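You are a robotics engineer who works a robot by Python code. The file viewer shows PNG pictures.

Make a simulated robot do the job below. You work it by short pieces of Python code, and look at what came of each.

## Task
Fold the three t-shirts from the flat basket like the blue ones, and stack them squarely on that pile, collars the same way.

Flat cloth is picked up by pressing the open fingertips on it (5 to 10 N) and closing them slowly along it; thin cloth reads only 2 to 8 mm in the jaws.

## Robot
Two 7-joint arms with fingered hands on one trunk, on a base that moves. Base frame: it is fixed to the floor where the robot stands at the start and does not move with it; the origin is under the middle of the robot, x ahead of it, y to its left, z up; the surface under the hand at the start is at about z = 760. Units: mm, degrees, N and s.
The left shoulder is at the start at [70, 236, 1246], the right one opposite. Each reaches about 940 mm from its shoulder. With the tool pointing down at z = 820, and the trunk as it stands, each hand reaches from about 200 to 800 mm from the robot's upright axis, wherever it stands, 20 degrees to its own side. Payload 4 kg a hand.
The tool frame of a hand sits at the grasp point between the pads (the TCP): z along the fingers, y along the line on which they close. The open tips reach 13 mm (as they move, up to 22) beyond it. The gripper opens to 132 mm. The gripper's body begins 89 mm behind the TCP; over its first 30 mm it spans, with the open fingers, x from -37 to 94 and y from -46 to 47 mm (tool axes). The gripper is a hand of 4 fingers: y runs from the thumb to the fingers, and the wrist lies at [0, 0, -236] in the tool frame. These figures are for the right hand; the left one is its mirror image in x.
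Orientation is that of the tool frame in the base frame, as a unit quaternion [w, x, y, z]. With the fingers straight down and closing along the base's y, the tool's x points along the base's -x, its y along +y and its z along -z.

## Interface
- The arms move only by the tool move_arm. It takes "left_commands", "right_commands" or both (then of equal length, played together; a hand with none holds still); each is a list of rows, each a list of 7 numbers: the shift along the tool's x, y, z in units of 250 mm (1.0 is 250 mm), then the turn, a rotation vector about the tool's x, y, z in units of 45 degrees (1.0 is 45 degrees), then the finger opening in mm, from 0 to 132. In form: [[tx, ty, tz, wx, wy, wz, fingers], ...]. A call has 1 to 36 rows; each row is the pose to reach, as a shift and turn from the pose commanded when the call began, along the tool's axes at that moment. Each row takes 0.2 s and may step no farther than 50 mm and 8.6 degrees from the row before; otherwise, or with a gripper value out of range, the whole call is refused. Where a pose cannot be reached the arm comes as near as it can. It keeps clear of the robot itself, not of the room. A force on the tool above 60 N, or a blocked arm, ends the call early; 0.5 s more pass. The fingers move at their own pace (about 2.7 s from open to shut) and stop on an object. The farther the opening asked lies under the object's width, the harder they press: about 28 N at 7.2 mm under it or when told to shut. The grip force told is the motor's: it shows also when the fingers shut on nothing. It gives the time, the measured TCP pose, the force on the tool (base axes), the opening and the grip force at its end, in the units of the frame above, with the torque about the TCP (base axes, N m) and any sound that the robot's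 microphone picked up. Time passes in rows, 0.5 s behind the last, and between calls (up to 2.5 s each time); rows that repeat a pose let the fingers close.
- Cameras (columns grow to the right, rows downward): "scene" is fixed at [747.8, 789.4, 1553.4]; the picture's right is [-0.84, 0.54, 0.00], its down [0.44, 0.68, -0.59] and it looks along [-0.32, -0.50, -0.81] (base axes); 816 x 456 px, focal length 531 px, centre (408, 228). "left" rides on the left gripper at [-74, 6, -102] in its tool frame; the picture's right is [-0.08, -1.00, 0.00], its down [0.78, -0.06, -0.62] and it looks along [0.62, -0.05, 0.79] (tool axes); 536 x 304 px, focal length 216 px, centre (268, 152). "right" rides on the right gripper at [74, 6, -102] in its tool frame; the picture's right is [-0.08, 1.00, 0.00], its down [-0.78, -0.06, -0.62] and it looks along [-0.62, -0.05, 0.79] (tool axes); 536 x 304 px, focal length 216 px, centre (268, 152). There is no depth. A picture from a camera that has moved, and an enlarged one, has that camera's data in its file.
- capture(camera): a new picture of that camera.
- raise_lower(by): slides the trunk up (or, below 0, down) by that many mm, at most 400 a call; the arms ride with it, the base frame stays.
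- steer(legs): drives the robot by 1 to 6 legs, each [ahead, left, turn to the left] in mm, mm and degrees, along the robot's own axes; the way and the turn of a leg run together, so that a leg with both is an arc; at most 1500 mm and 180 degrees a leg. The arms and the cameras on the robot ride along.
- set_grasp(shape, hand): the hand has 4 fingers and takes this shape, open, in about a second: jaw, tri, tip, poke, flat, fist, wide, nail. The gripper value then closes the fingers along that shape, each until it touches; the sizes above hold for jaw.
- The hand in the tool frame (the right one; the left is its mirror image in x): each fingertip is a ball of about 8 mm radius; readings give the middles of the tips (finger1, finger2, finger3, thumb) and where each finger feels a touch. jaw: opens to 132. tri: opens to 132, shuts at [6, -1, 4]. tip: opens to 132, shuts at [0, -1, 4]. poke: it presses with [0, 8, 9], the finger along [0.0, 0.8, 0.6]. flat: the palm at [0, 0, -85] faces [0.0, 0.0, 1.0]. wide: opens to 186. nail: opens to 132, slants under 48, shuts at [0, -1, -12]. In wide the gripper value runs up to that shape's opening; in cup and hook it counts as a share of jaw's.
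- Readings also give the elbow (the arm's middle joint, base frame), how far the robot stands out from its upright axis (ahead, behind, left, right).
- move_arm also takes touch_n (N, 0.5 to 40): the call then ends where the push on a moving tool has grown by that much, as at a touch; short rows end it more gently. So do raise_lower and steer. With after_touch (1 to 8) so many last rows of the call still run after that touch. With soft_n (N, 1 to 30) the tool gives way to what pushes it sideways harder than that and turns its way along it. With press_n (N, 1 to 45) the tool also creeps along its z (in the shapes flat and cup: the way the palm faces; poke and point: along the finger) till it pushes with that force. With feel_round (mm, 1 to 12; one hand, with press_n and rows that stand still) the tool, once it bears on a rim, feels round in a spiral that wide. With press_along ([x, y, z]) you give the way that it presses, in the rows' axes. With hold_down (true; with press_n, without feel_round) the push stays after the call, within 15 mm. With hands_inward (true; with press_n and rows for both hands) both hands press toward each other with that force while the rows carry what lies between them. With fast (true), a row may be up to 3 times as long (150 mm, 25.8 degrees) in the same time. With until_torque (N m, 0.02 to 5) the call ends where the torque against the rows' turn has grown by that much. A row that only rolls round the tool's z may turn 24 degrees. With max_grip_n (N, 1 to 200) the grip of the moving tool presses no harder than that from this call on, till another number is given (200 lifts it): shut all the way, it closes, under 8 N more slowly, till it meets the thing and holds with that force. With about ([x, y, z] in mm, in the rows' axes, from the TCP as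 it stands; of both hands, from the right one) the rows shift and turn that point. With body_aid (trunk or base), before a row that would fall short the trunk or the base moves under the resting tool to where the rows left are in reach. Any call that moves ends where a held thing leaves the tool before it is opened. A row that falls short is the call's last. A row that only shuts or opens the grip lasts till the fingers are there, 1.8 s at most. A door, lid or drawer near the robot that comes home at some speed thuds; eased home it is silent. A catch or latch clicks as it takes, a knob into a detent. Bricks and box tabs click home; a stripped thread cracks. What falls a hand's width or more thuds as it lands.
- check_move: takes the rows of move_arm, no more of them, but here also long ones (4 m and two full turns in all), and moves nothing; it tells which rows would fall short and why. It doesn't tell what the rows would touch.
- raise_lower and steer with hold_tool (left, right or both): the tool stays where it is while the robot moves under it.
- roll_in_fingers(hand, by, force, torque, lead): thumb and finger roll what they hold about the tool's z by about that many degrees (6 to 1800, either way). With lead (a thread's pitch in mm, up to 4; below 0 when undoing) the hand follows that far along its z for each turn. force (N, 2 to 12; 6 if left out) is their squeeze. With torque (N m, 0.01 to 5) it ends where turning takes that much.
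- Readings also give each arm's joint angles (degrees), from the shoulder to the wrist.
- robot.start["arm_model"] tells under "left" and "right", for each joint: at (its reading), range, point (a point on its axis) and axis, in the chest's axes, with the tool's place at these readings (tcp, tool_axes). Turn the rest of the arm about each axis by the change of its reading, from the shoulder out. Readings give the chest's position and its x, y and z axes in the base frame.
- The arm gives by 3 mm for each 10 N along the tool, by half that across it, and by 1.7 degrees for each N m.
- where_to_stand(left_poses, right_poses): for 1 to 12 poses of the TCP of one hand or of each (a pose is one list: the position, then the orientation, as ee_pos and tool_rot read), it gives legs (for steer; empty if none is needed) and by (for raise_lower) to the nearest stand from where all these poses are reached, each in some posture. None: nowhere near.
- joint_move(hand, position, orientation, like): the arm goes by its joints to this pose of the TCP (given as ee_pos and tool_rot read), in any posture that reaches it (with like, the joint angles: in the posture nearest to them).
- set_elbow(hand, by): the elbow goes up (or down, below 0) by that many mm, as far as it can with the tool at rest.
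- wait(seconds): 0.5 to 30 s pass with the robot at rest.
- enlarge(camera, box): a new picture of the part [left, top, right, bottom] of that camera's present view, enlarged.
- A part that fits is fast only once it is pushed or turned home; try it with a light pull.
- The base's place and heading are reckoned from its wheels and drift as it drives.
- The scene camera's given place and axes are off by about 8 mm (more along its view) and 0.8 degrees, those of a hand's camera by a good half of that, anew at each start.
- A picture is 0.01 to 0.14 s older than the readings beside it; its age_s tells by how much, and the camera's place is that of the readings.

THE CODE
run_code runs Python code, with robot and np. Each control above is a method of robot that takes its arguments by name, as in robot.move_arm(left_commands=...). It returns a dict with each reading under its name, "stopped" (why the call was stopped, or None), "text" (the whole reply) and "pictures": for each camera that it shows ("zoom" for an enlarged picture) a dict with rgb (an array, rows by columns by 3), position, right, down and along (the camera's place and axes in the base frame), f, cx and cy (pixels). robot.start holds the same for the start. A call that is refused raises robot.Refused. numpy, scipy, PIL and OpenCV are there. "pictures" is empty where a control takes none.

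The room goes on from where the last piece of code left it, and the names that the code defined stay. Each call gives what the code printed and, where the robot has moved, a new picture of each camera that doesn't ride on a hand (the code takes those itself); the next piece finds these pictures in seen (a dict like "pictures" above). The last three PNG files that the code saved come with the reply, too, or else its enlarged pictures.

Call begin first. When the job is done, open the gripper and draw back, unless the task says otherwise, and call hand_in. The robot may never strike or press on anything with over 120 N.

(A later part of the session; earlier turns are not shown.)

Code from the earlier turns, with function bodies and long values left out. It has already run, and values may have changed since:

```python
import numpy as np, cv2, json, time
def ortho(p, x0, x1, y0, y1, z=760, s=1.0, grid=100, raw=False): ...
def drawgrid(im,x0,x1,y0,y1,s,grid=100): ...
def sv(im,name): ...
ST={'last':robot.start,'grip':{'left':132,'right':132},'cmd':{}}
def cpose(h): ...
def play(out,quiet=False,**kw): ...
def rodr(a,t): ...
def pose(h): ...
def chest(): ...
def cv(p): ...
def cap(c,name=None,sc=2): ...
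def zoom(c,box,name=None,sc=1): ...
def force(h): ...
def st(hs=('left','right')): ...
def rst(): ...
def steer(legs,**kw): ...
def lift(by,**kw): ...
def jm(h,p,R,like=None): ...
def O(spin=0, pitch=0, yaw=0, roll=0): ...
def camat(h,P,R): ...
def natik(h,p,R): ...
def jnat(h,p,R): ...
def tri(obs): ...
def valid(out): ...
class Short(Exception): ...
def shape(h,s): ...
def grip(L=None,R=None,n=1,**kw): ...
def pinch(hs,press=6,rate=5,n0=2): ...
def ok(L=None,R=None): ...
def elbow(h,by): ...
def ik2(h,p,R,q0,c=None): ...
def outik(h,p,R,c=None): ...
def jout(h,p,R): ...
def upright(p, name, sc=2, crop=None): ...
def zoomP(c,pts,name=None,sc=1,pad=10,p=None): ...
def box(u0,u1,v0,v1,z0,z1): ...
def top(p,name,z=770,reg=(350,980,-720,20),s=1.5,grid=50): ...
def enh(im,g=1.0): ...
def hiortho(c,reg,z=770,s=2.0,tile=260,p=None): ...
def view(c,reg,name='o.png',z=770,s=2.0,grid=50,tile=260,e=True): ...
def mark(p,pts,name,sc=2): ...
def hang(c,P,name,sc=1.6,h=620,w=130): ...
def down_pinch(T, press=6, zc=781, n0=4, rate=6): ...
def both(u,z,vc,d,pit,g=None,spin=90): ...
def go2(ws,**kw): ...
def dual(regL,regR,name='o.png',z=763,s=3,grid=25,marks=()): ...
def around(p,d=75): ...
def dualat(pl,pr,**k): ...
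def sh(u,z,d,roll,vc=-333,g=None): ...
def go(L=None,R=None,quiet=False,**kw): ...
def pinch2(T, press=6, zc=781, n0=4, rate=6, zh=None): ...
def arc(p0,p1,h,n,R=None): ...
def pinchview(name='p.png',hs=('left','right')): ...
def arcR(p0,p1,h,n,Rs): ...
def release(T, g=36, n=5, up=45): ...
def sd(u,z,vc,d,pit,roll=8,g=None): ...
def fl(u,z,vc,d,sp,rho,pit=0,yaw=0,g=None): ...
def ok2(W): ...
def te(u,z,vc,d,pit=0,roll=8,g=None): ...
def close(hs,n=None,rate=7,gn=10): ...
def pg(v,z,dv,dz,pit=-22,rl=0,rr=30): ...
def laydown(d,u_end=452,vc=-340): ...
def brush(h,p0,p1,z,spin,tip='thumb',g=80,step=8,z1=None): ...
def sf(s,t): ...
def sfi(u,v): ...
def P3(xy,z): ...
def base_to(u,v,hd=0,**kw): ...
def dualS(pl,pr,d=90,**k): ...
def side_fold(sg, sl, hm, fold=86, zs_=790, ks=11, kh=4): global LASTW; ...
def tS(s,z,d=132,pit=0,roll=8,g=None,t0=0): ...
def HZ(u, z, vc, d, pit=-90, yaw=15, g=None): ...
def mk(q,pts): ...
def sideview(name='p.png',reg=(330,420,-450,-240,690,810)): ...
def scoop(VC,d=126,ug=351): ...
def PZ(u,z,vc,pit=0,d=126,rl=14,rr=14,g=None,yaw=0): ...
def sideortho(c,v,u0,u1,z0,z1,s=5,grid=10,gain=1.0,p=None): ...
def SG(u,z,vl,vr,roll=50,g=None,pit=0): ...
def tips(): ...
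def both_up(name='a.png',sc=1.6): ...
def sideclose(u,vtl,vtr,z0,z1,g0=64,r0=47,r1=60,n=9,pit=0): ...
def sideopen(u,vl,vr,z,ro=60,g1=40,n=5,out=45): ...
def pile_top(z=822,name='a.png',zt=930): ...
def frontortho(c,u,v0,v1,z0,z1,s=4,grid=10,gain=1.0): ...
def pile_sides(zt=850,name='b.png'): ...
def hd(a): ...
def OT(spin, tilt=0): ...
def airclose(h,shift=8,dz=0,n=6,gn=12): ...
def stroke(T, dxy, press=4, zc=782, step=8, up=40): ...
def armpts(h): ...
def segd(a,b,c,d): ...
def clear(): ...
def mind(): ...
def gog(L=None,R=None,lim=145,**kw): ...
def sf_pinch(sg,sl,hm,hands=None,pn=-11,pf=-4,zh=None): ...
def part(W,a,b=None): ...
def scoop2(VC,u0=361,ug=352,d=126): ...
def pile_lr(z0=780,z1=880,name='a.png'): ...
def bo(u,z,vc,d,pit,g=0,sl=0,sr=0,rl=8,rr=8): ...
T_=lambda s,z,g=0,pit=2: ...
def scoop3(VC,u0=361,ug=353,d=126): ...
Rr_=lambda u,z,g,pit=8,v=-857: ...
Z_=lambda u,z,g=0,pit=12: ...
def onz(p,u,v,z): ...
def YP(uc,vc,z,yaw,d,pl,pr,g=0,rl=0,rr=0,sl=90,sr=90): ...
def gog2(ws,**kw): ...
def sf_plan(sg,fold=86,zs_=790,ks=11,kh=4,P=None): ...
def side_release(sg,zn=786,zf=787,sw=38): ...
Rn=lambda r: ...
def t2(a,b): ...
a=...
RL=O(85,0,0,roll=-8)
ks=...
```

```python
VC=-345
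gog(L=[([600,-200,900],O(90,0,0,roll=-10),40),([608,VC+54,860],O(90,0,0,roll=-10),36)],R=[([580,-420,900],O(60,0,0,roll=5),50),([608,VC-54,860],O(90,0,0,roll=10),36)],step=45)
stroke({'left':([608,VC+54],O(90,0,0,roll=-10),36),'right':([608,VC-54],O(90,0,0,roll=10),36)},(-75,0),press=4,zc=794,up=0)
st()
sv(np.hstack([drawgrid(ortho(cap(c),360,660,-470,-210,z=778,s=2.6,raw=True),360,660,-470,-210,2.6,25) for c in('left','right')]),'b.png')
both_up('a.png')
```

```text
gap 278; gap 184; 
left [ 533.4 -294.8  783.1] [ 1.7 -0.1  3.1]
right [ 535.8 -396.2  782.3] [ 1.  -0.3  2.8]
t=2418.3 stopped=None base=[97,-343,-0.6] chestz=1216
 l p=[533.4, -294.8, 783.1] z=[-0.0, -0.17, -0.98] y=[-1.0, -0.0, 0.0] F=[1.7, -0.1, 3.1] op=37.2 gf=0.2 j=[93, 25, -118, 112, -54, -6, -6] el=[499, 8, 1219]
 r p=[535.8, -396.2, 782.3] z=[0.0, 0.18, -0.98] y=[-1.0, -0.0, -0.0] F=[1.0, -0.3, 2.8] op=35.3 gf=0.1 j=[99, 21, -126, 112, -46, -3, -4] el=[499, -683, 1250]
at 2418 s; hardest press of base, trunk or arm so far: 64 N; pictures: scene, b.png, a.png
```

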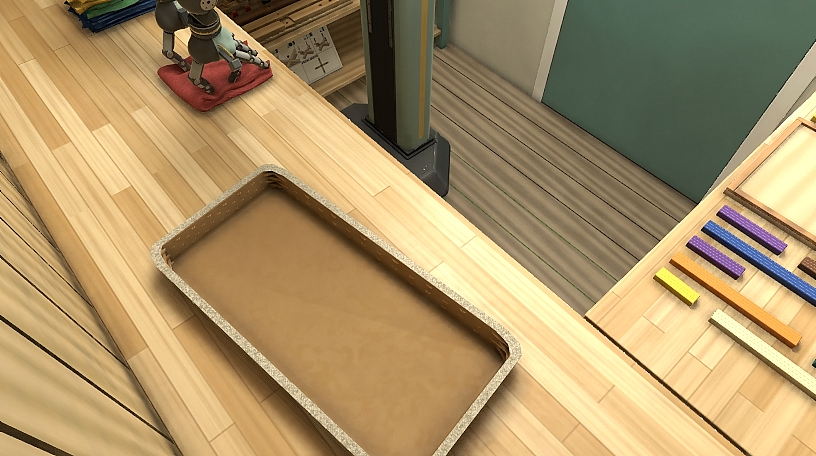

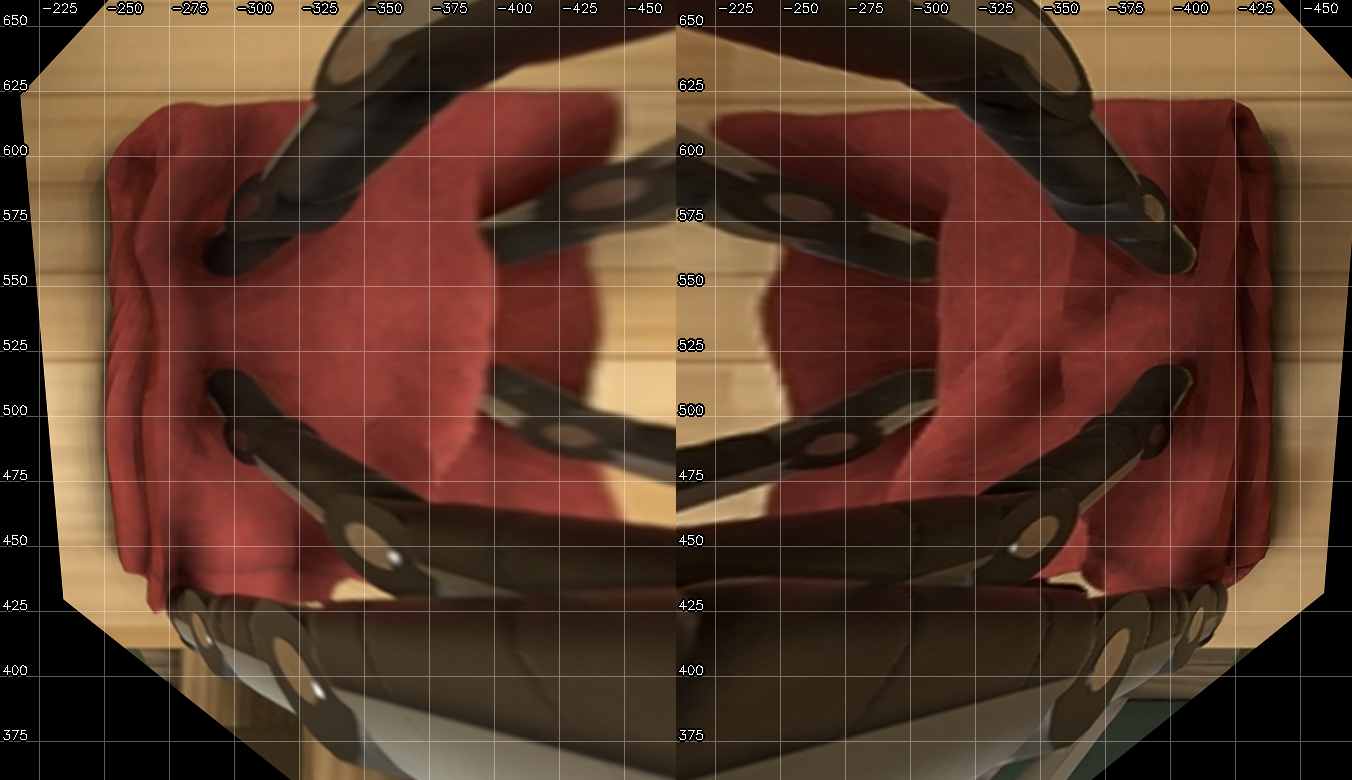

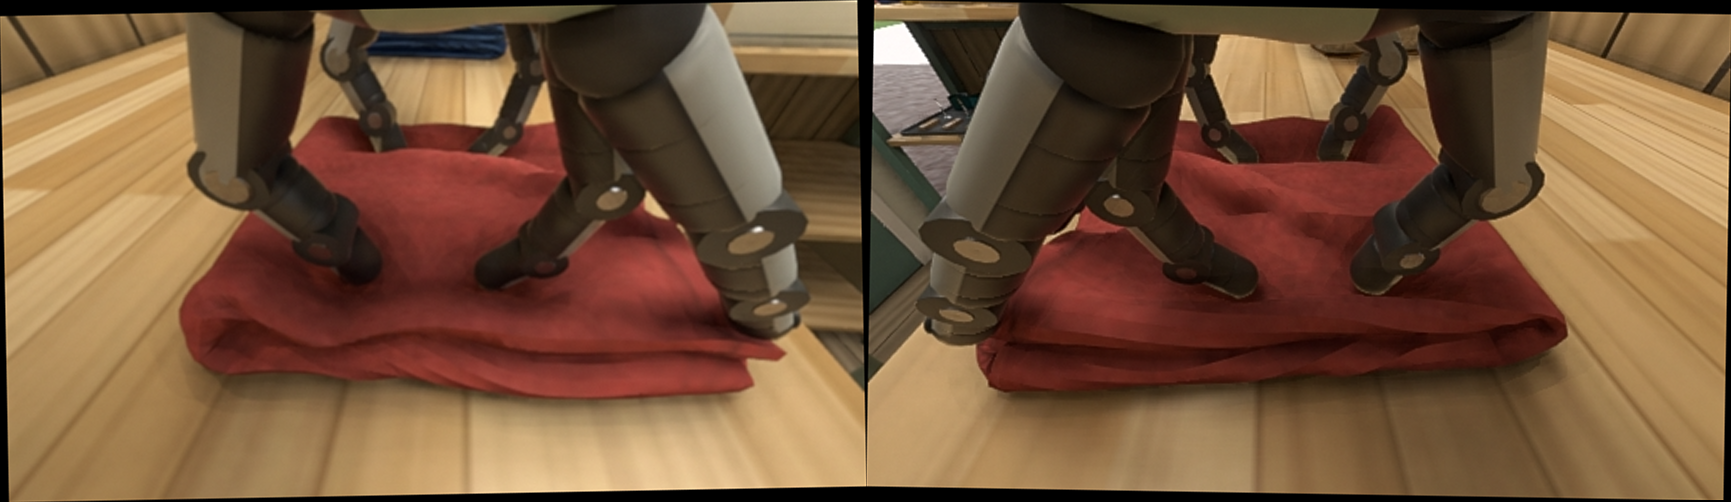

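```python
out={}
for h in ('left','right'):
    p,R=cpose(h); out[h]=[(p,R,36)]*2+[(p+[-80*(i+1)/11,0,0],R,36) for i in range(11)]
r=play(out,quiet=True,press_n=4); st()
a={h:[(pose(h)[0]+[0,0,25],cpose(h)[1],36),(pose(h)[0]+[0,0,70],cpose(h)[1],36)] for h in('left','right')}; go(L=a['left'],R=a['right'],step=20)
gog2([(([450,-170,850],O(90,0,0,roll=-25),132),([450,-520,850],O(90,0,0,roll=25),132))],step=40)
sv(np.vstack([sideortho('left',VC+86,310,580,720,820,s=3.6,gain=1.2,p=cap('left')),sideortho('right',VC-86,310,580,720,820,s=3.6,gain=1.5,p=cap('right'))]),'a.png')
both_up('b.png')
```

```text
t=2421.4 stopped=None base=[97,-343,-0.6] chestz=1216
 l p=[452.9, -294.6, 782.3] z=[-0.0, -0.17, -0.98] y=[-1.0, -0.0, 0.0] F=[-0.5, 0.6, 1.6] op=30.9 gf=6.0 j=[91, 26, -118, 125, -56, -15, 4] el=[498, 14, 1205]
 r p=[455.5, -397.0, 783.3] z=[0.0, 0.18, -0.98] y=[-1.0, -0.0, -0.0] F=[0.8, -0.3, 4.1] op=36.9 gf=0.0 j=[98, 22, -126, 125, -48, -13, 5] el=[496, -690, 1242]
!! left off by 40.8 0.1
!! right off by 43.7 0.1
STOP: stopped in row 4 (left hand): the held thing left the tool; the commanded pose is now the measured one []
Traceback (most recent call last):
  File "code400", line 5, in <module>
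    a={h:[(pose(h)[0]+[0,0,25],cpose(h)[1],36),(pose(h)[0]+[0,0,70],cpose(h)[1],36)] for h in('left','right')}; go(L=a['left'],R=a['right'],step=20)
                                                                                                                ~~^^^^^^^^^^^^^^^^^^^^^^^^^^^^^^^^^^
  File "code47", line 5, in go
    if r['stopped'] and 'touch_n' not in kw: raise Short('stopped: '+str(r['stopped']))
                                             ^^^^^^^^^^^^^^^^^^^^^^^^^^^^^^^^^^^^^^^^^^
Short: stopped: stopped in row 4 (left hand): the held thing left the tool; the commanded pose is now the measured one
at 2423 s; hardest press of base, trunk or arm so far: 64 N; pictures: scene
```

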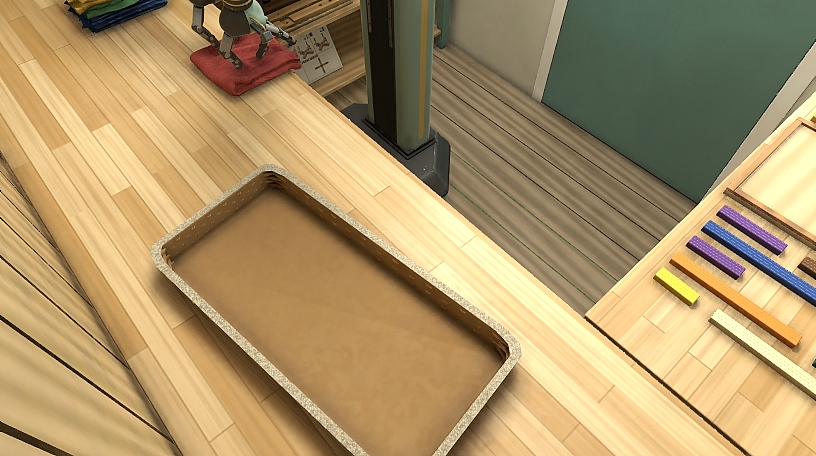

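```python
st()
a={h:[(np.r_[pose(h)[0][:2],855],cpose(h)[1],44)] for h in('left','right')}; go(L=a['left'],R=a['right'],step=20)
gog2([(([450,-170,850],O(90,0,0,roll=-25),132),([450,-520,850],O(90,0,0,roll=25),132))],step=40)
sv(np.vstack([sideortho('left',VC+86,310,580,720,820,s=3.6,gain=1.2,p=cap('left')),sideortho('right',VC-86,310,580,720,820,s=3.6,gain=1.5,p=cap('right'))]),'a.png')
both_up('b.png')
```

```text
t=2422.9 stopped=stopped in row 4 (left hand): the held thing left the tool; the commanded pose is now the measured one base=[97,-343,-0.6] chestz=1216
 l p=[454.2, -293.8, 811.5] z=[-0.0, -0.17, -0.99] y=[-1.0, -0.01, 0.0] F=[-0.2, -0.1, 0.2] op=35.0 gf=0.1 j=[94, 27, -115, 128, -59, -12, 7] el=[499, 19, 1224]
 r p=[454.2, -397.4, 809.6] z=[-0.0, 0.18, -0.98] y=[-1.0, -0.0, 0.0] F=[0.4, -0.4, -0.5] op=35.3 gf=0.0 j=[101, 23, -123, 128, -51, -10, 7] el=[495, -693, 1262]
gap 506;
at 2427 s; hardest press of base, trunk or arm so far: 64 N; pictures: scene, a.png, b.png
```

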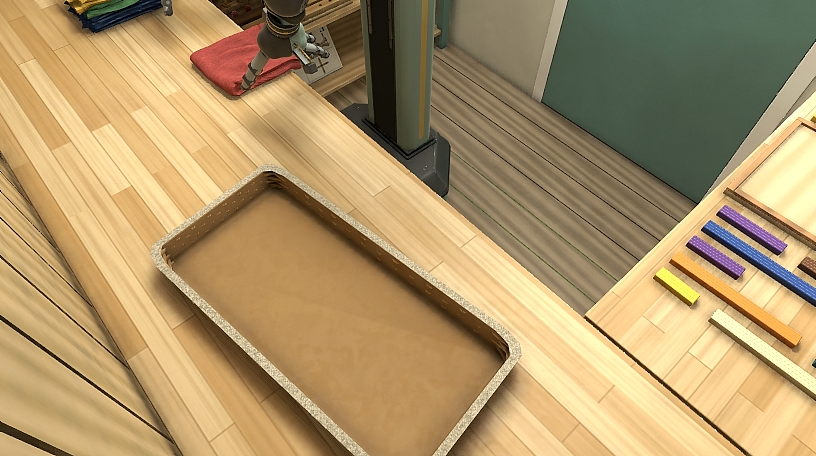

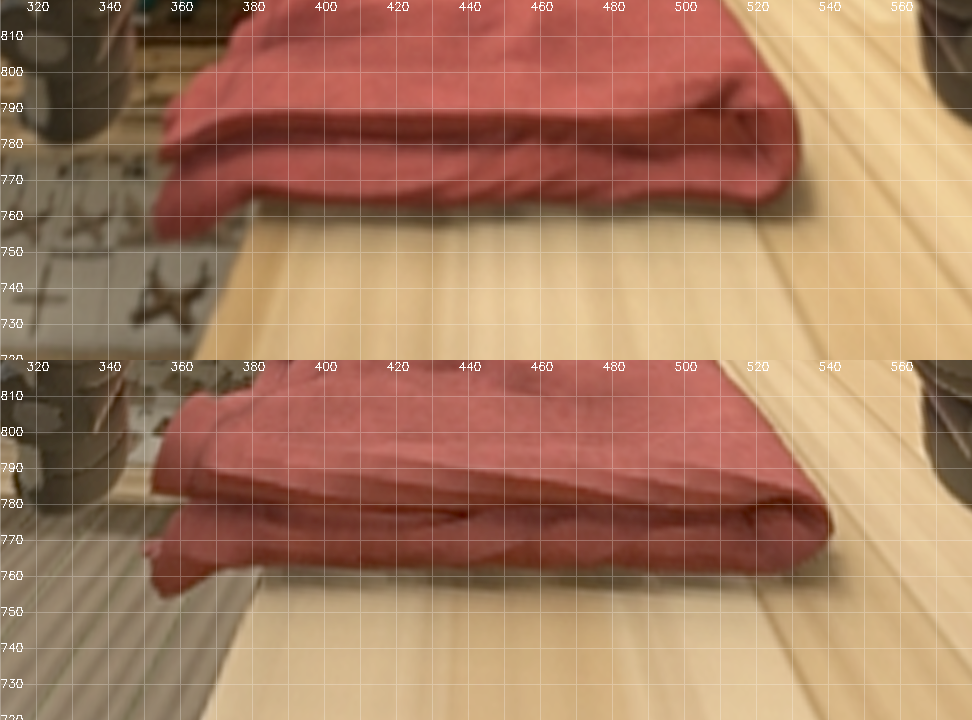

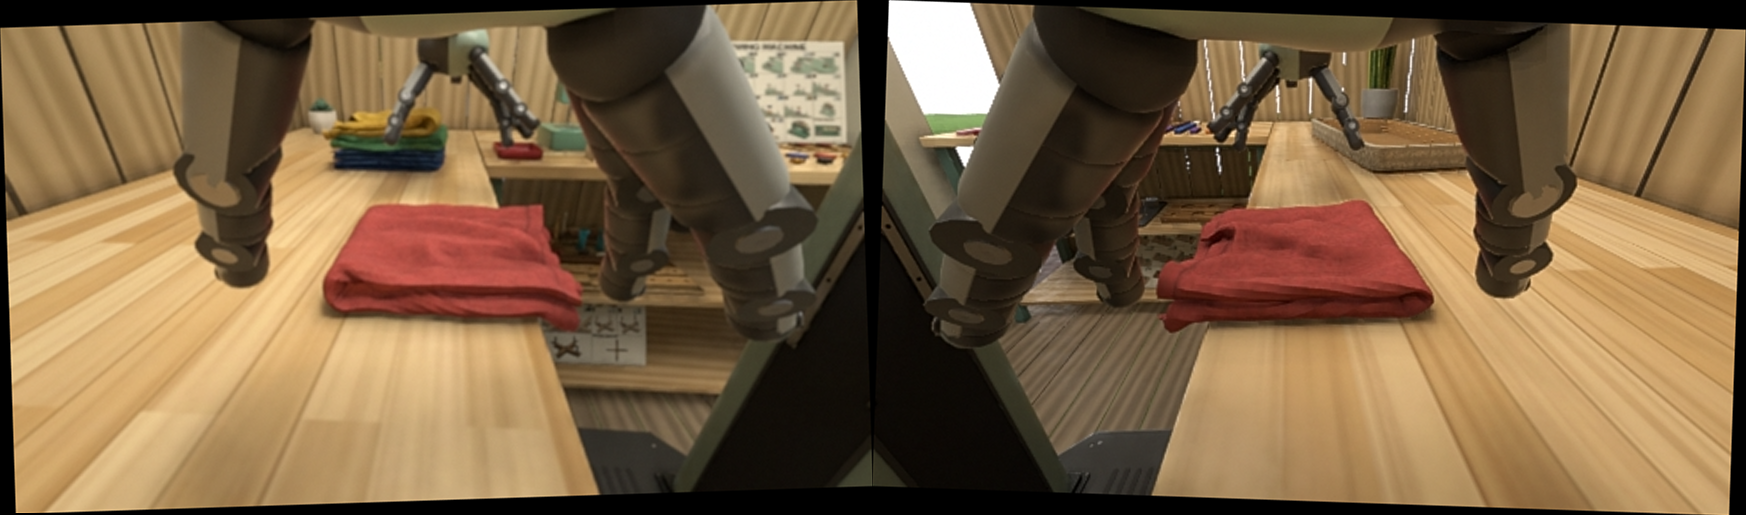

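```python
go(L=[([470,VC+54,860],O(90,0,0,roll=-10),44)],R=[([470,VC-54,860],O(90,0,0,roll=10),44)],step=45)
stroke({'left':([470,VC+54],O(90,0,0,roll=-10),44),'right':([470,VC-54],O(90,0,0,roll=10),44)},(-14,0),press=4,zc=792,step=5,up=0)
a={h:[(np.r_[pose(h)[0][:2],800],cpose(h)[1],48),(np.r_[pose(h)[0][:2],855],cpose(h)[1],48)] for h in('left','right')}; go(L=a['left'],R=a['right'],step=15)
gog2([(([440,-170,850],O(90,0,0,roll=-25),132),([440,-520,850],O(90,0,0,roll=25),132))],step=40)
sv(np.vstack([sideortho('left',VC+86,310,580,720,820,s=3.6,gain=1.2,p=cap('left')),sideortho('right',VC-86,310,580,720,820,s=3.6,gain=1.5,p=cap('right'))]),'a.png')
sv(np.hstack([drawgrid(ortho(cap(c),310,580,-470,-220,z=775,s=2.6,raw=True),310,580,-470,-220,2.6,25) for c in('left','right')]),'b.png')
```

```text
left [ 455.8 -292.6  786.2] [ 0.2 -0.5  1.3]
right [ 456.6 -399.1  783.6] [ 0.1 -0.5  2.1]
gap 504;
at 2438 s; hardest press of base, trunk or arm so far: 64 N; pictures: scene, a.png, b.png
```

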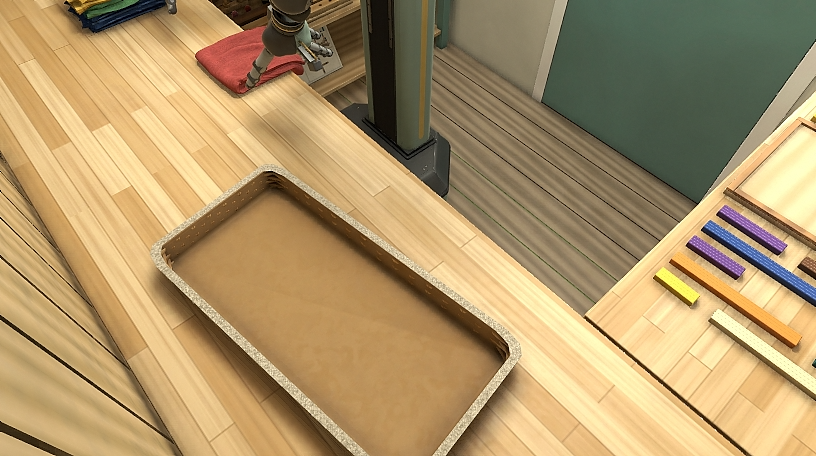

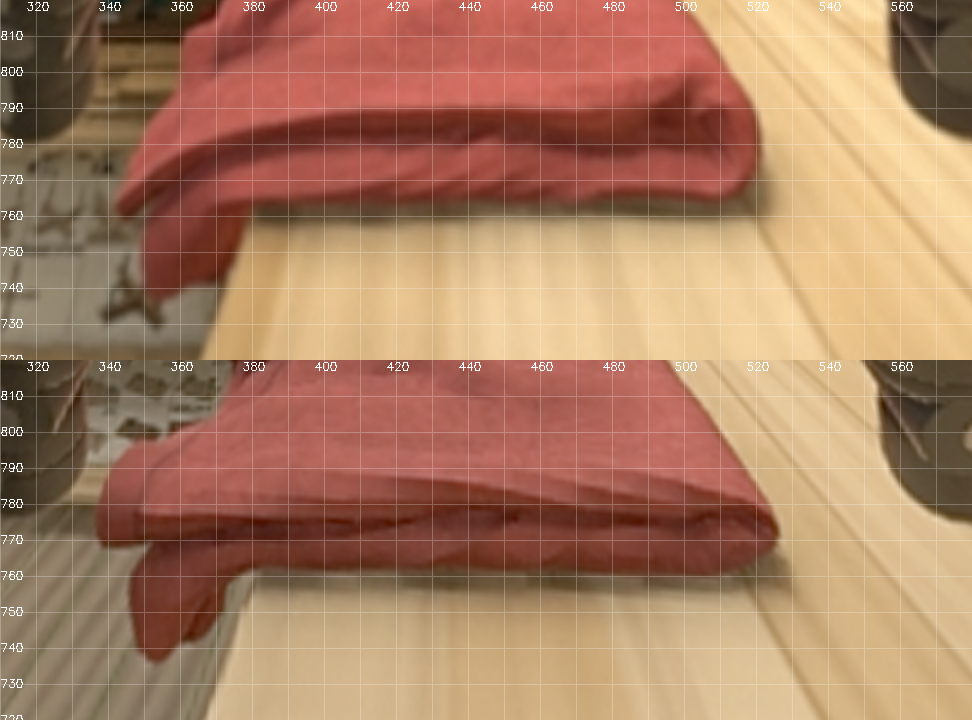

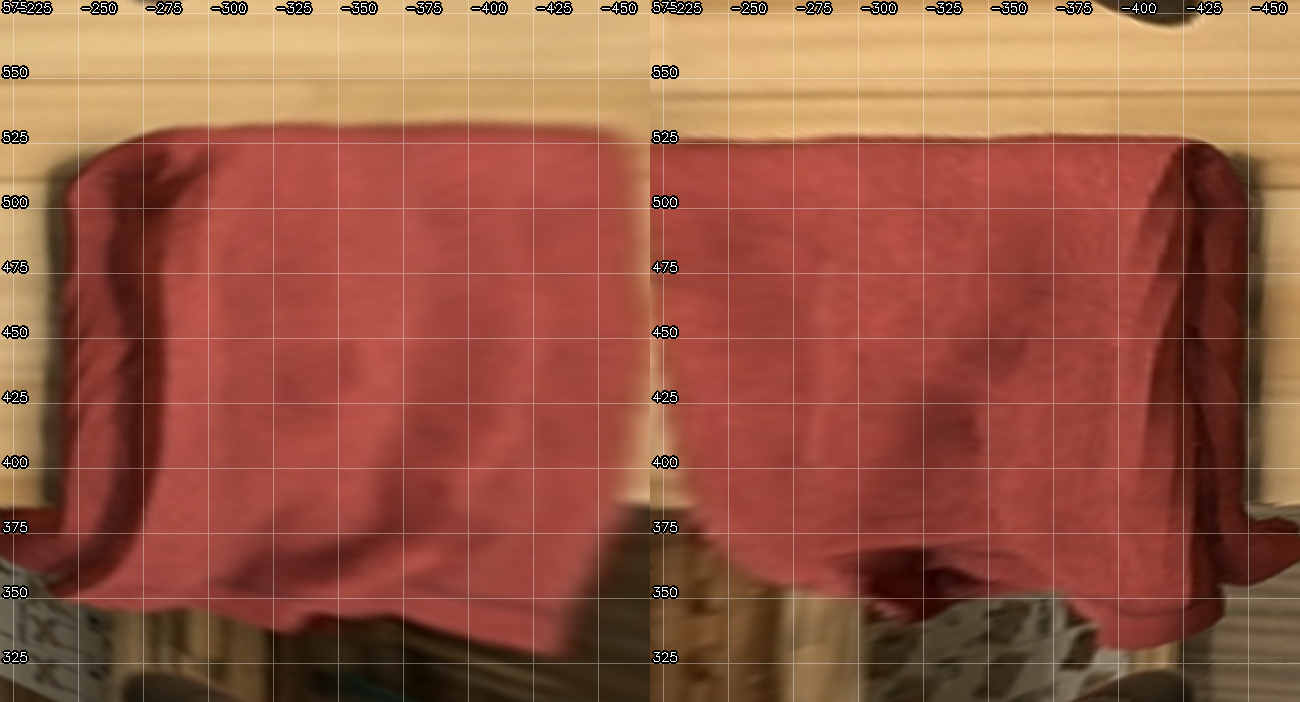

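```python
go2([HZ(540,920,VC,320,-15,15,70),HZ(620,950,VC,260,-35,8,70)],step=45)
base_to(-300,VC); zc=ST['last']['chest position'][2]; lift(1166-zc); st()
gog2([HZ(250,850,VC,230,-55,10,70),HZ(270,800,VC,200,-70,12,70),HZ(270,765,VC,130,-90,15,70),HZ(300,750,VC,126,-90,15,86)],step=40); st()
sideview('a.png'); both_up('b.png')
```

```text
t=2444.1 stopped=None base=[-299,-345,-0.7] chestz=1169
 l p=[224.5, -213.6, 902.1] z=[0.57, -0.13, -0.81] y=[-0.82, 0.0, -0.57] F=[0.3, 1.1, -0.9] op=69.7 gf=0.1 j=[108, 42, -111, 133, -65, -31, -5] el=[42, 98, 1246]
 r p=[223.8, -474.9, 905.7] z=[0.57, 0.14, -0.81] y=[-0.82, -0.0, -0.57] F=[0.3, -0.3, 0.1] op=71.5 gf=0.0 j=[112, 40, -115, 133, -62, -29, -5] el=[37, -782, 1264]
gap 306; gap 292; gap 242; gap 241; 
t=2449.7 stopped=None base=[-299,-345,-0.7] chestz=1166
 l p=[300.8, -279.5, 749.8] z=[0.97, -0.26, 0.0] y=[-0.0, -0.0, -1.0] F=[-0.2, 1.0, 0.2] op=82.2 gf=0.0 j=[43, 28, -114, 87, 76, -27, -133] el=[-13, 24, 920]
 r p=[297.8, -407.9, 749.8] z=[0.97, 0.26, 0.0] y=[0.0, 0.0, -1.0] F=[-0.4, 0.9, -0.7] op=83.6 gf=0.1 j=[44, 27, -116, 86, 76, -28, -132] el=[-15, -712, 924]
at 2450 s; hardest press of base, trunk or arm so far: 64 N; pictures: scene, a.png, b.png
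```

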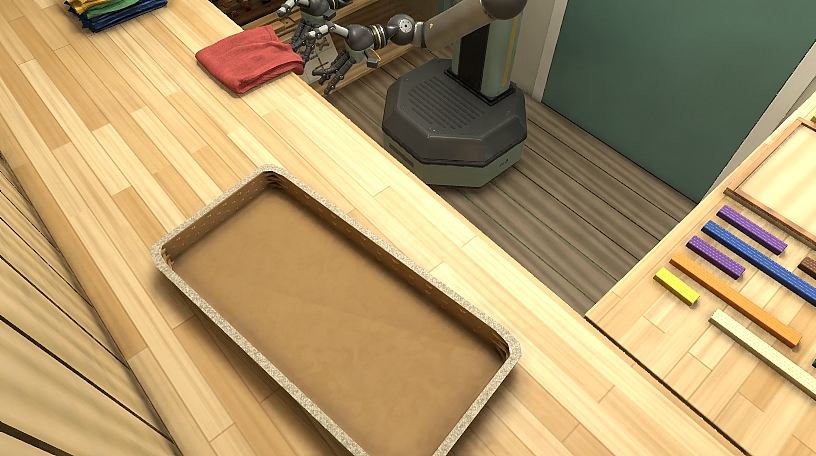

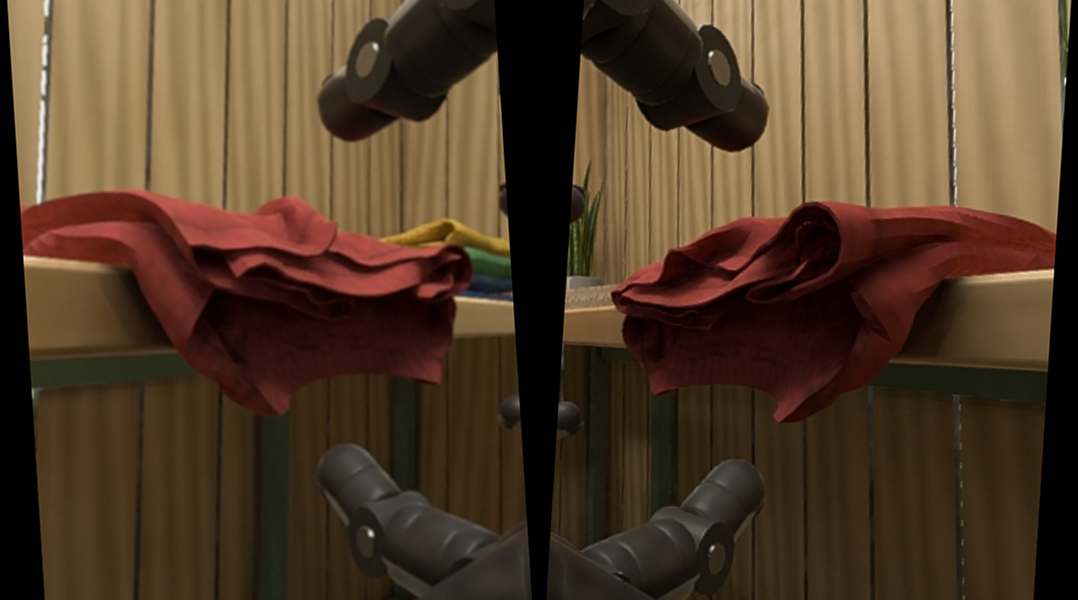

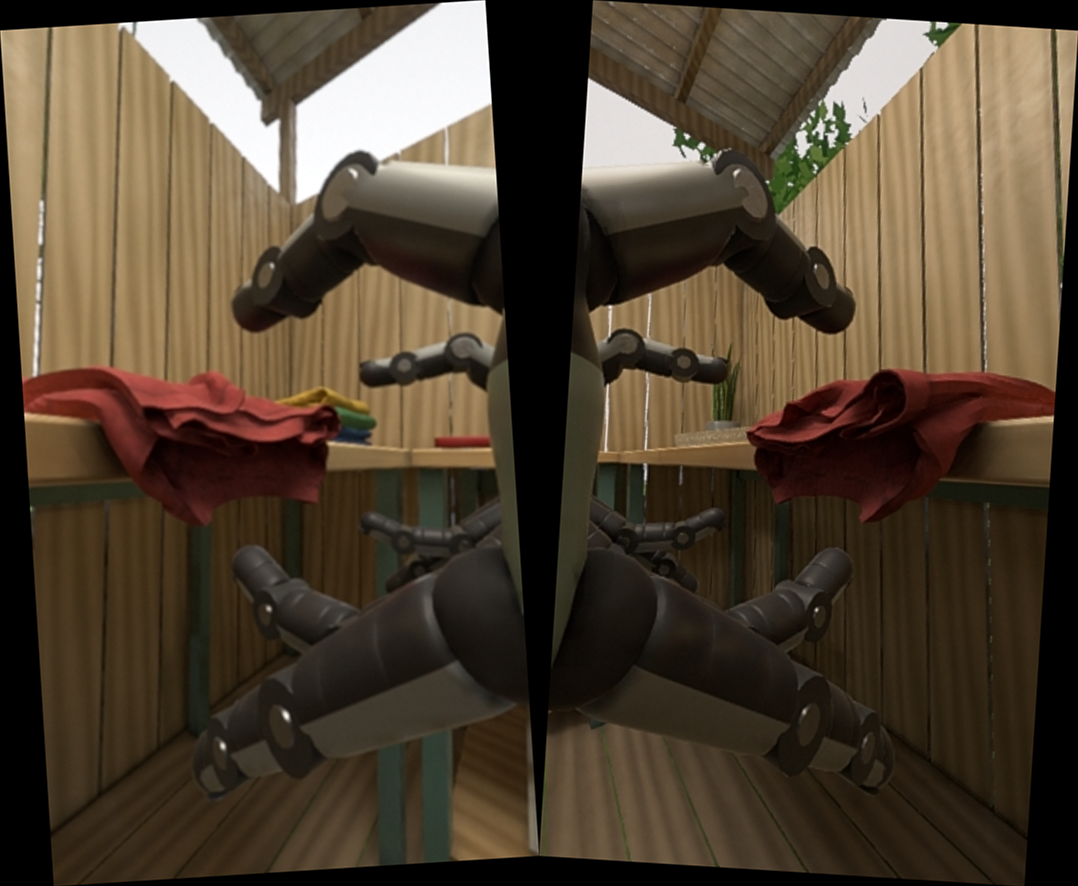

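```python
go2([HZ(335,746,VC,126,-90,15,90),HZ(361,746,VC,126,-90,15,90)],step=10,touch_n=6); st()
sideview('a.png',reg=(330,420,-450,-240,690,810))
sv(np.vstack([sideortho('left',VC+63,320,420,680,810,s=4,gain=1.6,p=cap('left')),sideortho('right',VC-63,320,420,680,810,s=4,gain=1.9,p=cap('right'))]),'b.png')
```

```text
t=2452.7 stopped=None base=[-299,-345,-0.7] chestz=1167
 l p=[359.4, -282.6, 745.2] z=[0.97, -0.26, 0.0] y=[-0.0, -0.0, -1.0] F=[-0.1, -0.1, -0.1] op=87.0 gf=0.1 j=[43, 26, -107, 77, 65, -24, -126] el=[-6, 13, 922]
 r p=[359.9, -406.3, 744.6] z=[0.97, 0.26, 0.0] y=[0.0, 0.0, -1.0] F=[-0.1, 0.8, -0.2] op=88.7 gf=0.0 j=[44, 24, -108, 76, 64, -24, -124] el=[-11, -698, 923]
at 2453 s; hardest press of base, trunk or arm so far: 64 N; pictures: scene, a.png, b.png
```

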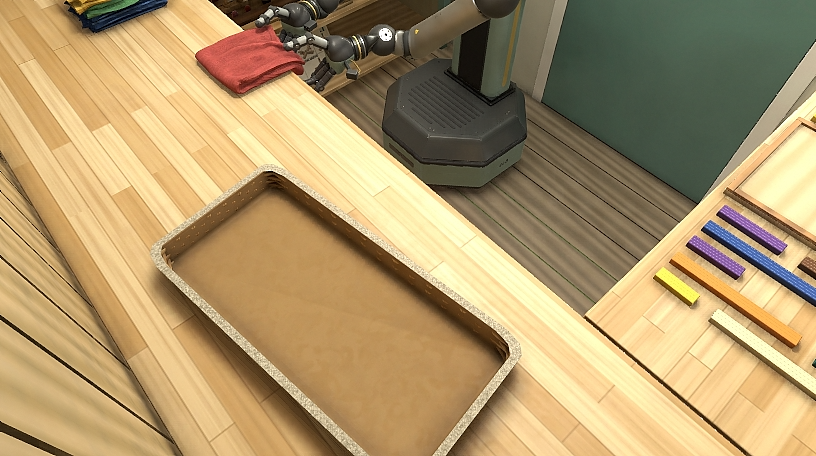

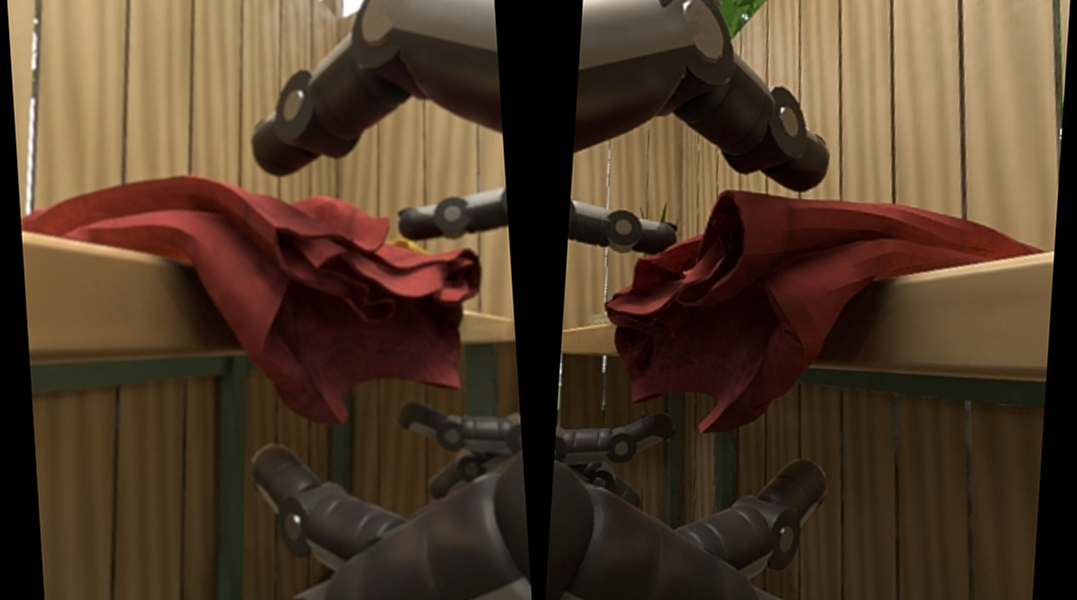

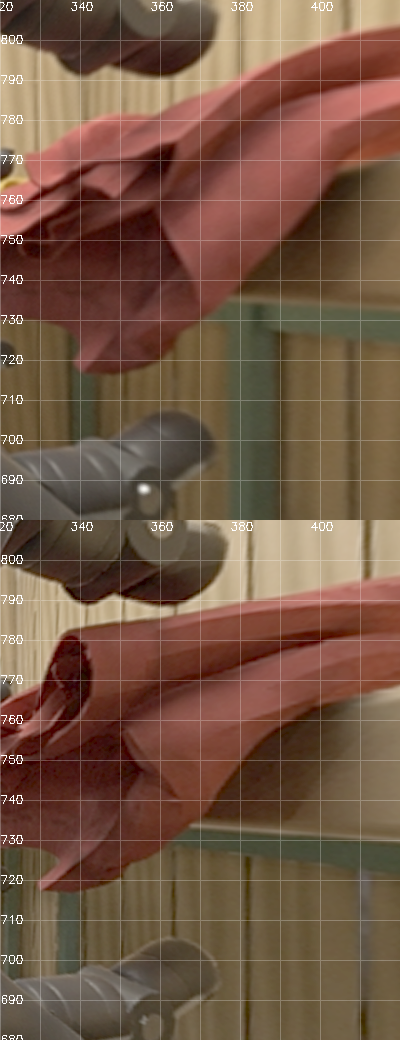

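```python
scoop3(VC,u0=363,ug=355); st()
sideview('a.png',reg=(330,420,-450,-240,720,810))
```

```text
t=2456.1 stopped=None base=[-299,-345,-0.7] chestz=1167
 l p=[353.8, -282.0, 766.3] z=[0.97, -0.26, 0.0] y=[-0.0, -0.0, -1.0] F=[0.4, -0.8, 0.1] op=12.3 gf=15.2 j=[44, 28, -107, 83, 66, -26, -129] el=[-7, 24, 930]
 r p=[354.6, -408.3, 767.5] z=[0.97, 0.26, 0.0] y=[0.0, 0.0, -1.0] F=[-0.4, -0.1, -0.9] op=8.8 gf=15.1 j=[45, 27, -108, 82, 65, -26, -128] el=[-6, -711, 931]
at 2457 s; hardest press of base, trunk or arm so far: 64 N; pictures: scene, a.png
```

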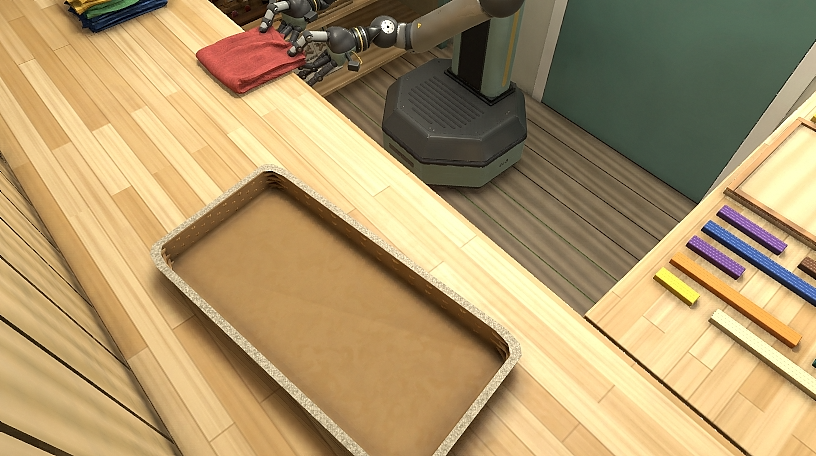

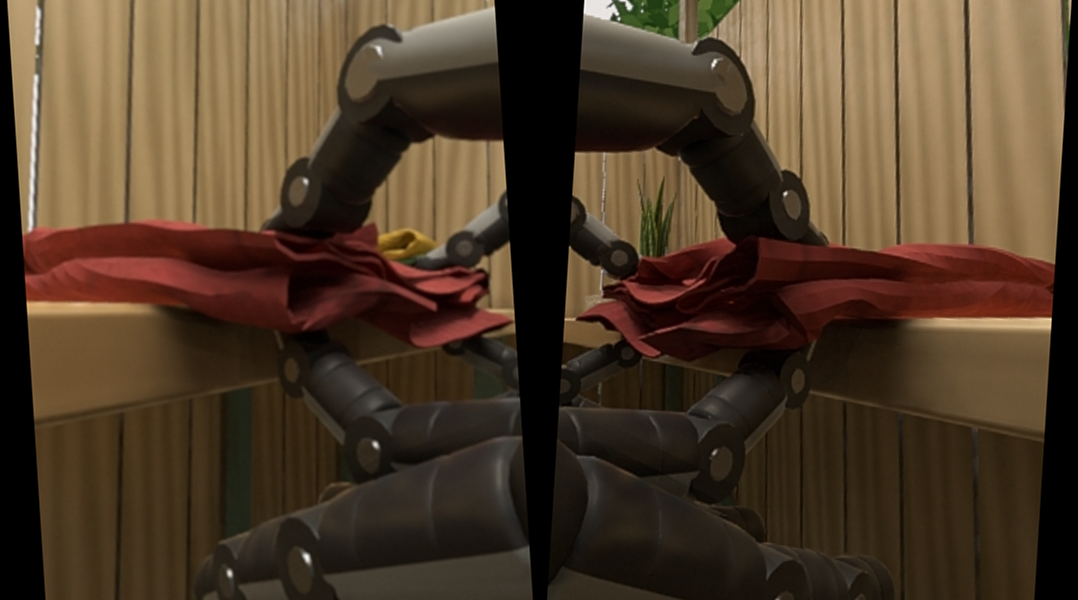

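```python
gog2([HZ(352,800,VC,126,-90,15,0),HZ(358,870,VC,126,-80,15,0)],step=14); st()
both_up('a.png')
gog2([HZ(410,935,VC,126,-55,15,0),HZ(445,1000,VC,126,-30,15,0)],step=16); st()
both_up('b.png')
```

```text
gap 242; gap 239; 
t=2460.4 stopped=None base=[-299,-345,-0.7] chestz=1166
 l p=[358.3, -280.5, 869.5] z=[0.95, -0.26, -0.16] y=[-0.17, -0.0, -0.99] F=[0.6, -0.3, 0.6] op=11.7 gf=15.1 j=[55, 39, -101, 108, 50, -45, -129] el=[10, 81, 997]
 r p=[354.9, -407.7, 871.2] z=[0.95, 0.26, -0.16] y=[-0.17, -0.0, -0.99] F=[-1.0, 1.0, -0.2] op=8.7 gf=14.4 j=[58, 38, -104, 108, 50, -46, -128] el=[12, -770, 1005]
gap 237; gap 241; 
t=2465.5 stopped=None base=[-299,-345,-0.7] chestz=1165
 l p=[445.2, -281.0, 999.5] z=[0.48, -0.26, -0.84] y=[-0.87, 0.0, -0.5] F=[0.5, -0.1, 0.4] op=9.9 gf=14.8 j=[88, 22, -66, 72, -79, -20, -51] el=[109, -6, 1168]
 r p=[444.1, -407.3, 999.1] z=[0.48, 0.26, -0.84] y=[-0.87, -0.0, -0.5] F=[-0.3, -0.4, 0.2] op=7.6 gf=15.2 j=[88, 20, -66, 70, -79, -20, -52] el=[106, -679, 1168]
at 2466 s; hardest press of base, trunk or arm so far: 64 N; pictures: scene, a.png, b.png
```

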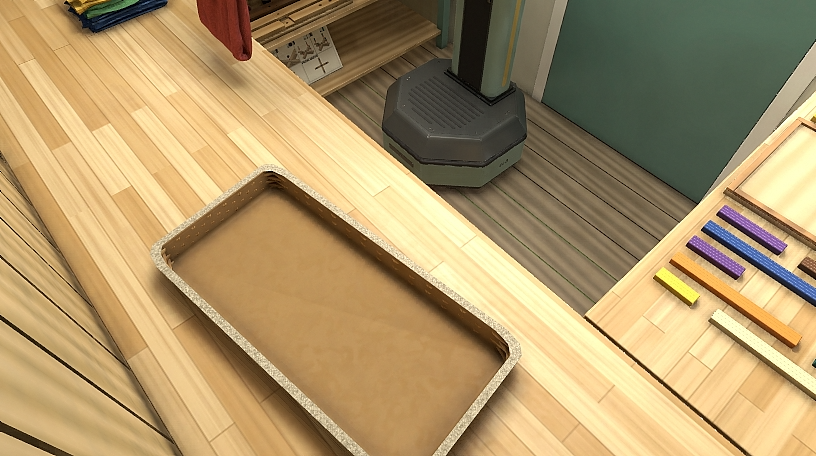

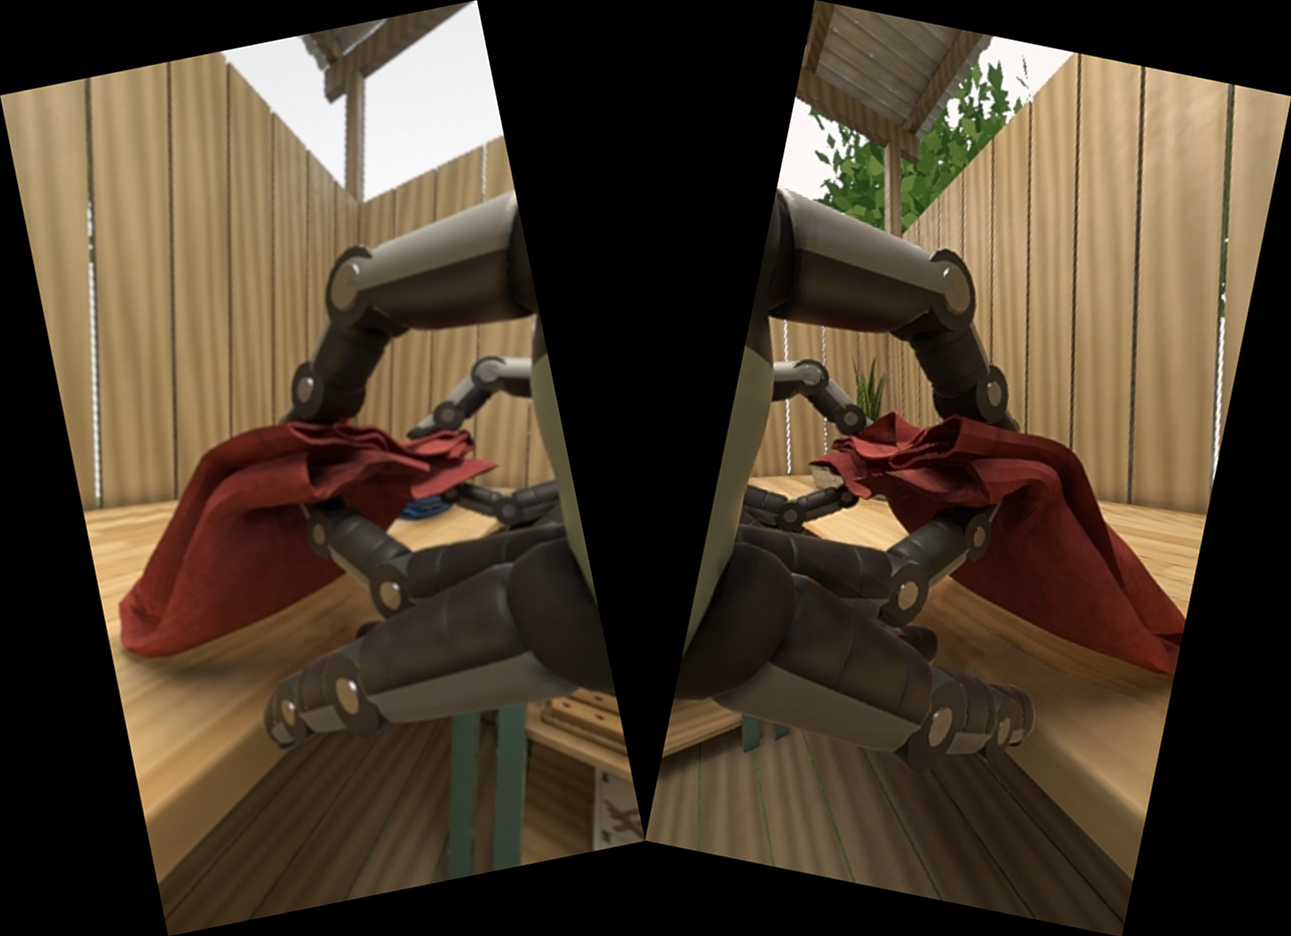

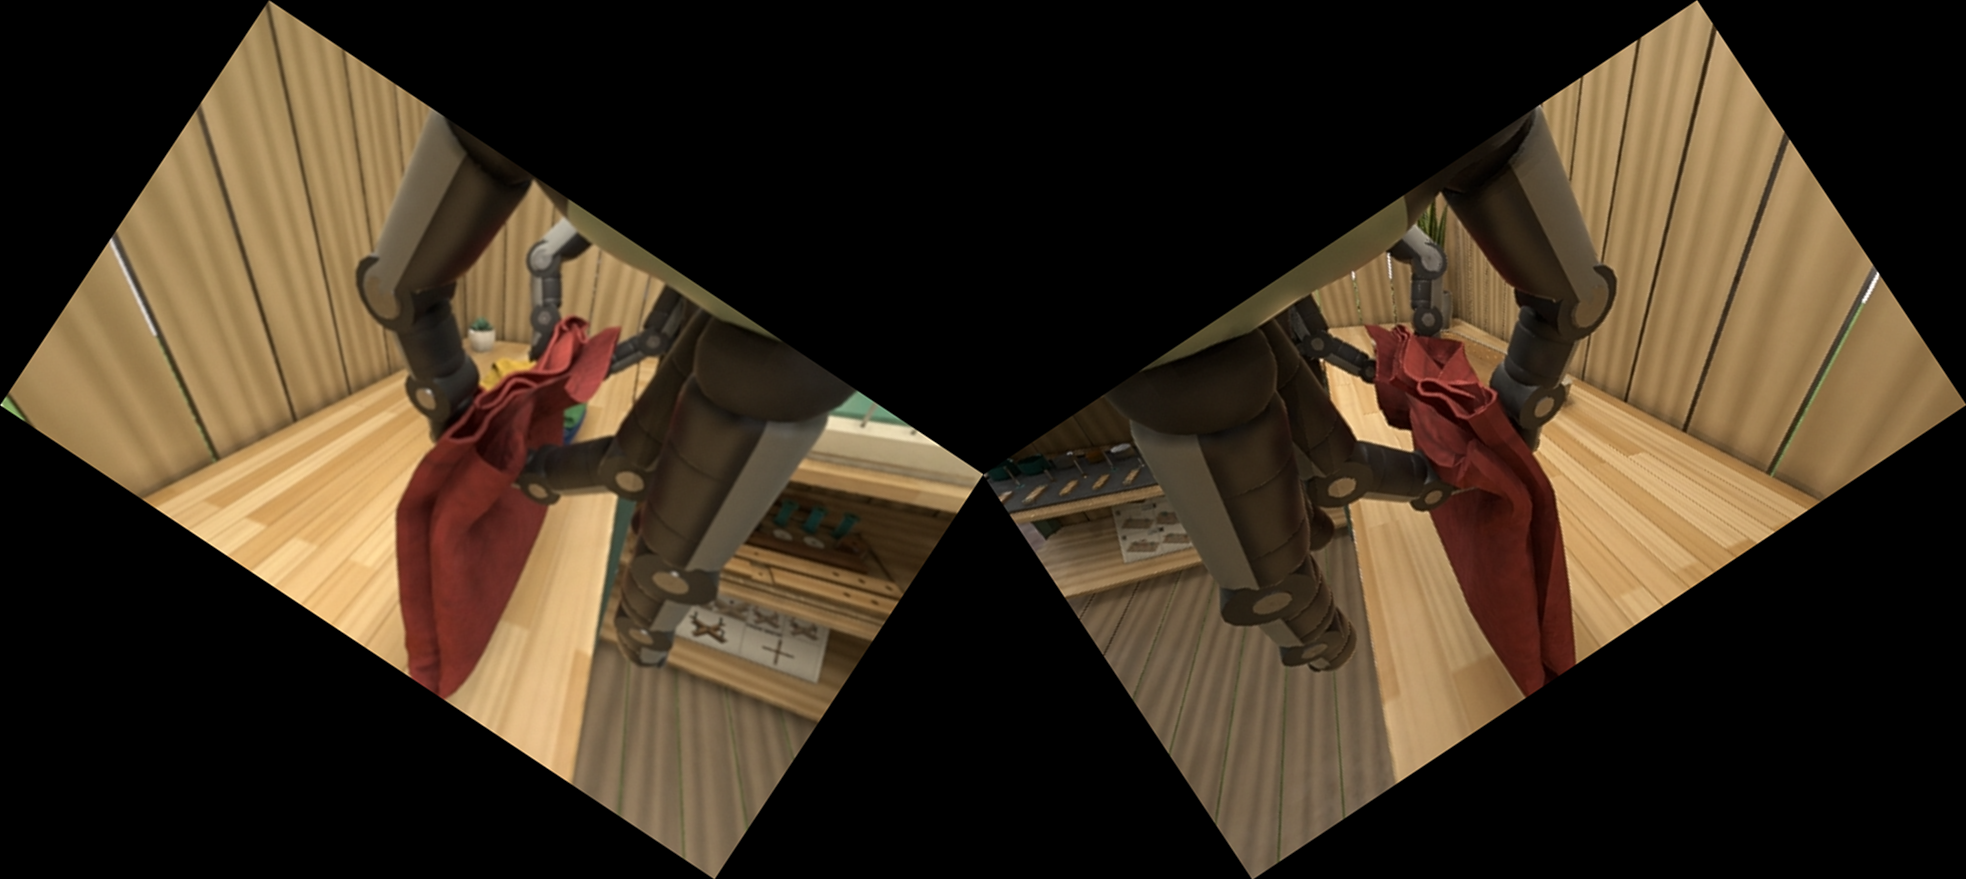

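```python
lift(70); base_to(-80,-350)
gog2([HZ(540,1068,VC-4,126,-18,14,0),HZ(430,1065,VC-4,126,-5,13,0)],step=25)
base_to(130,-505); zc=ST['last']['chest position'][2]; lift(1315-zc); st()
PV=-791
gog2([PZ(590,1105,-600,4,g=0),PZ(560,1085,-680,8,g=0),PZ(520,1080,-750,8,g=0),PZ(472,1065,PV,8,g=0)],step=22); st()
both_up('a.png')
pile_lr(780,1080,'b.png')
```

```text
gap 232; gap 227; 
t=2477.6 stopped=None base=[134,-503,-0.8] chestz=1317
 l p=[648.5, -438.9, 1141.6] z=[0.09, -0.23, -0.97] y=[-1.0, -0.0, -0.09] F=[-0.9, 0.1, 0.0] op=9.6 gf=14.7 j=[112, 32, -95, 108, -76, 18, -10] el=[495, -108, 1432]
 r p=[652.0, -566.2, 1140.8] z=[0.09, 0.22, -0.97] y=[-1.0, -0.0, -0.09] F=[0.4, 0.5, -0.5] op=7.5 gf=15.3 j=[111, 31, -94, 107, -77, 17, -12] el=[494, -893, 1427]
gap 232; gap 231; gap 234; gap 232; 
t=2484.9 stopped=None base=[134,-503,-0.8] chestz=1315
 l p=[472.5, -728.3, 1064.3] z=[-0.13, -0.24, -0.96] y=[-0.99, 0.0, 0.14] F=[-0.8, -0.1, -0.9] op=9.0 gf=14.9 j=[106, -11, -95, 95, -64, 17, 22] el=[526, -366, 1404]
 r p=[471.3, -854.1, 1065.6] z=[-0.13, 0.24, -0.96] y=[-0.99, 0.0, 0.14] F=[0.9, 0.8, 0.1] op=7.5 gf=14.4 j=[150, 80, -144, 129, -84, 26, -43] el=[264, -1077, 1373]
at 2485 s; hardest press of base, trunk or arm so far: 64 N; pictures: scene, a.png
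```

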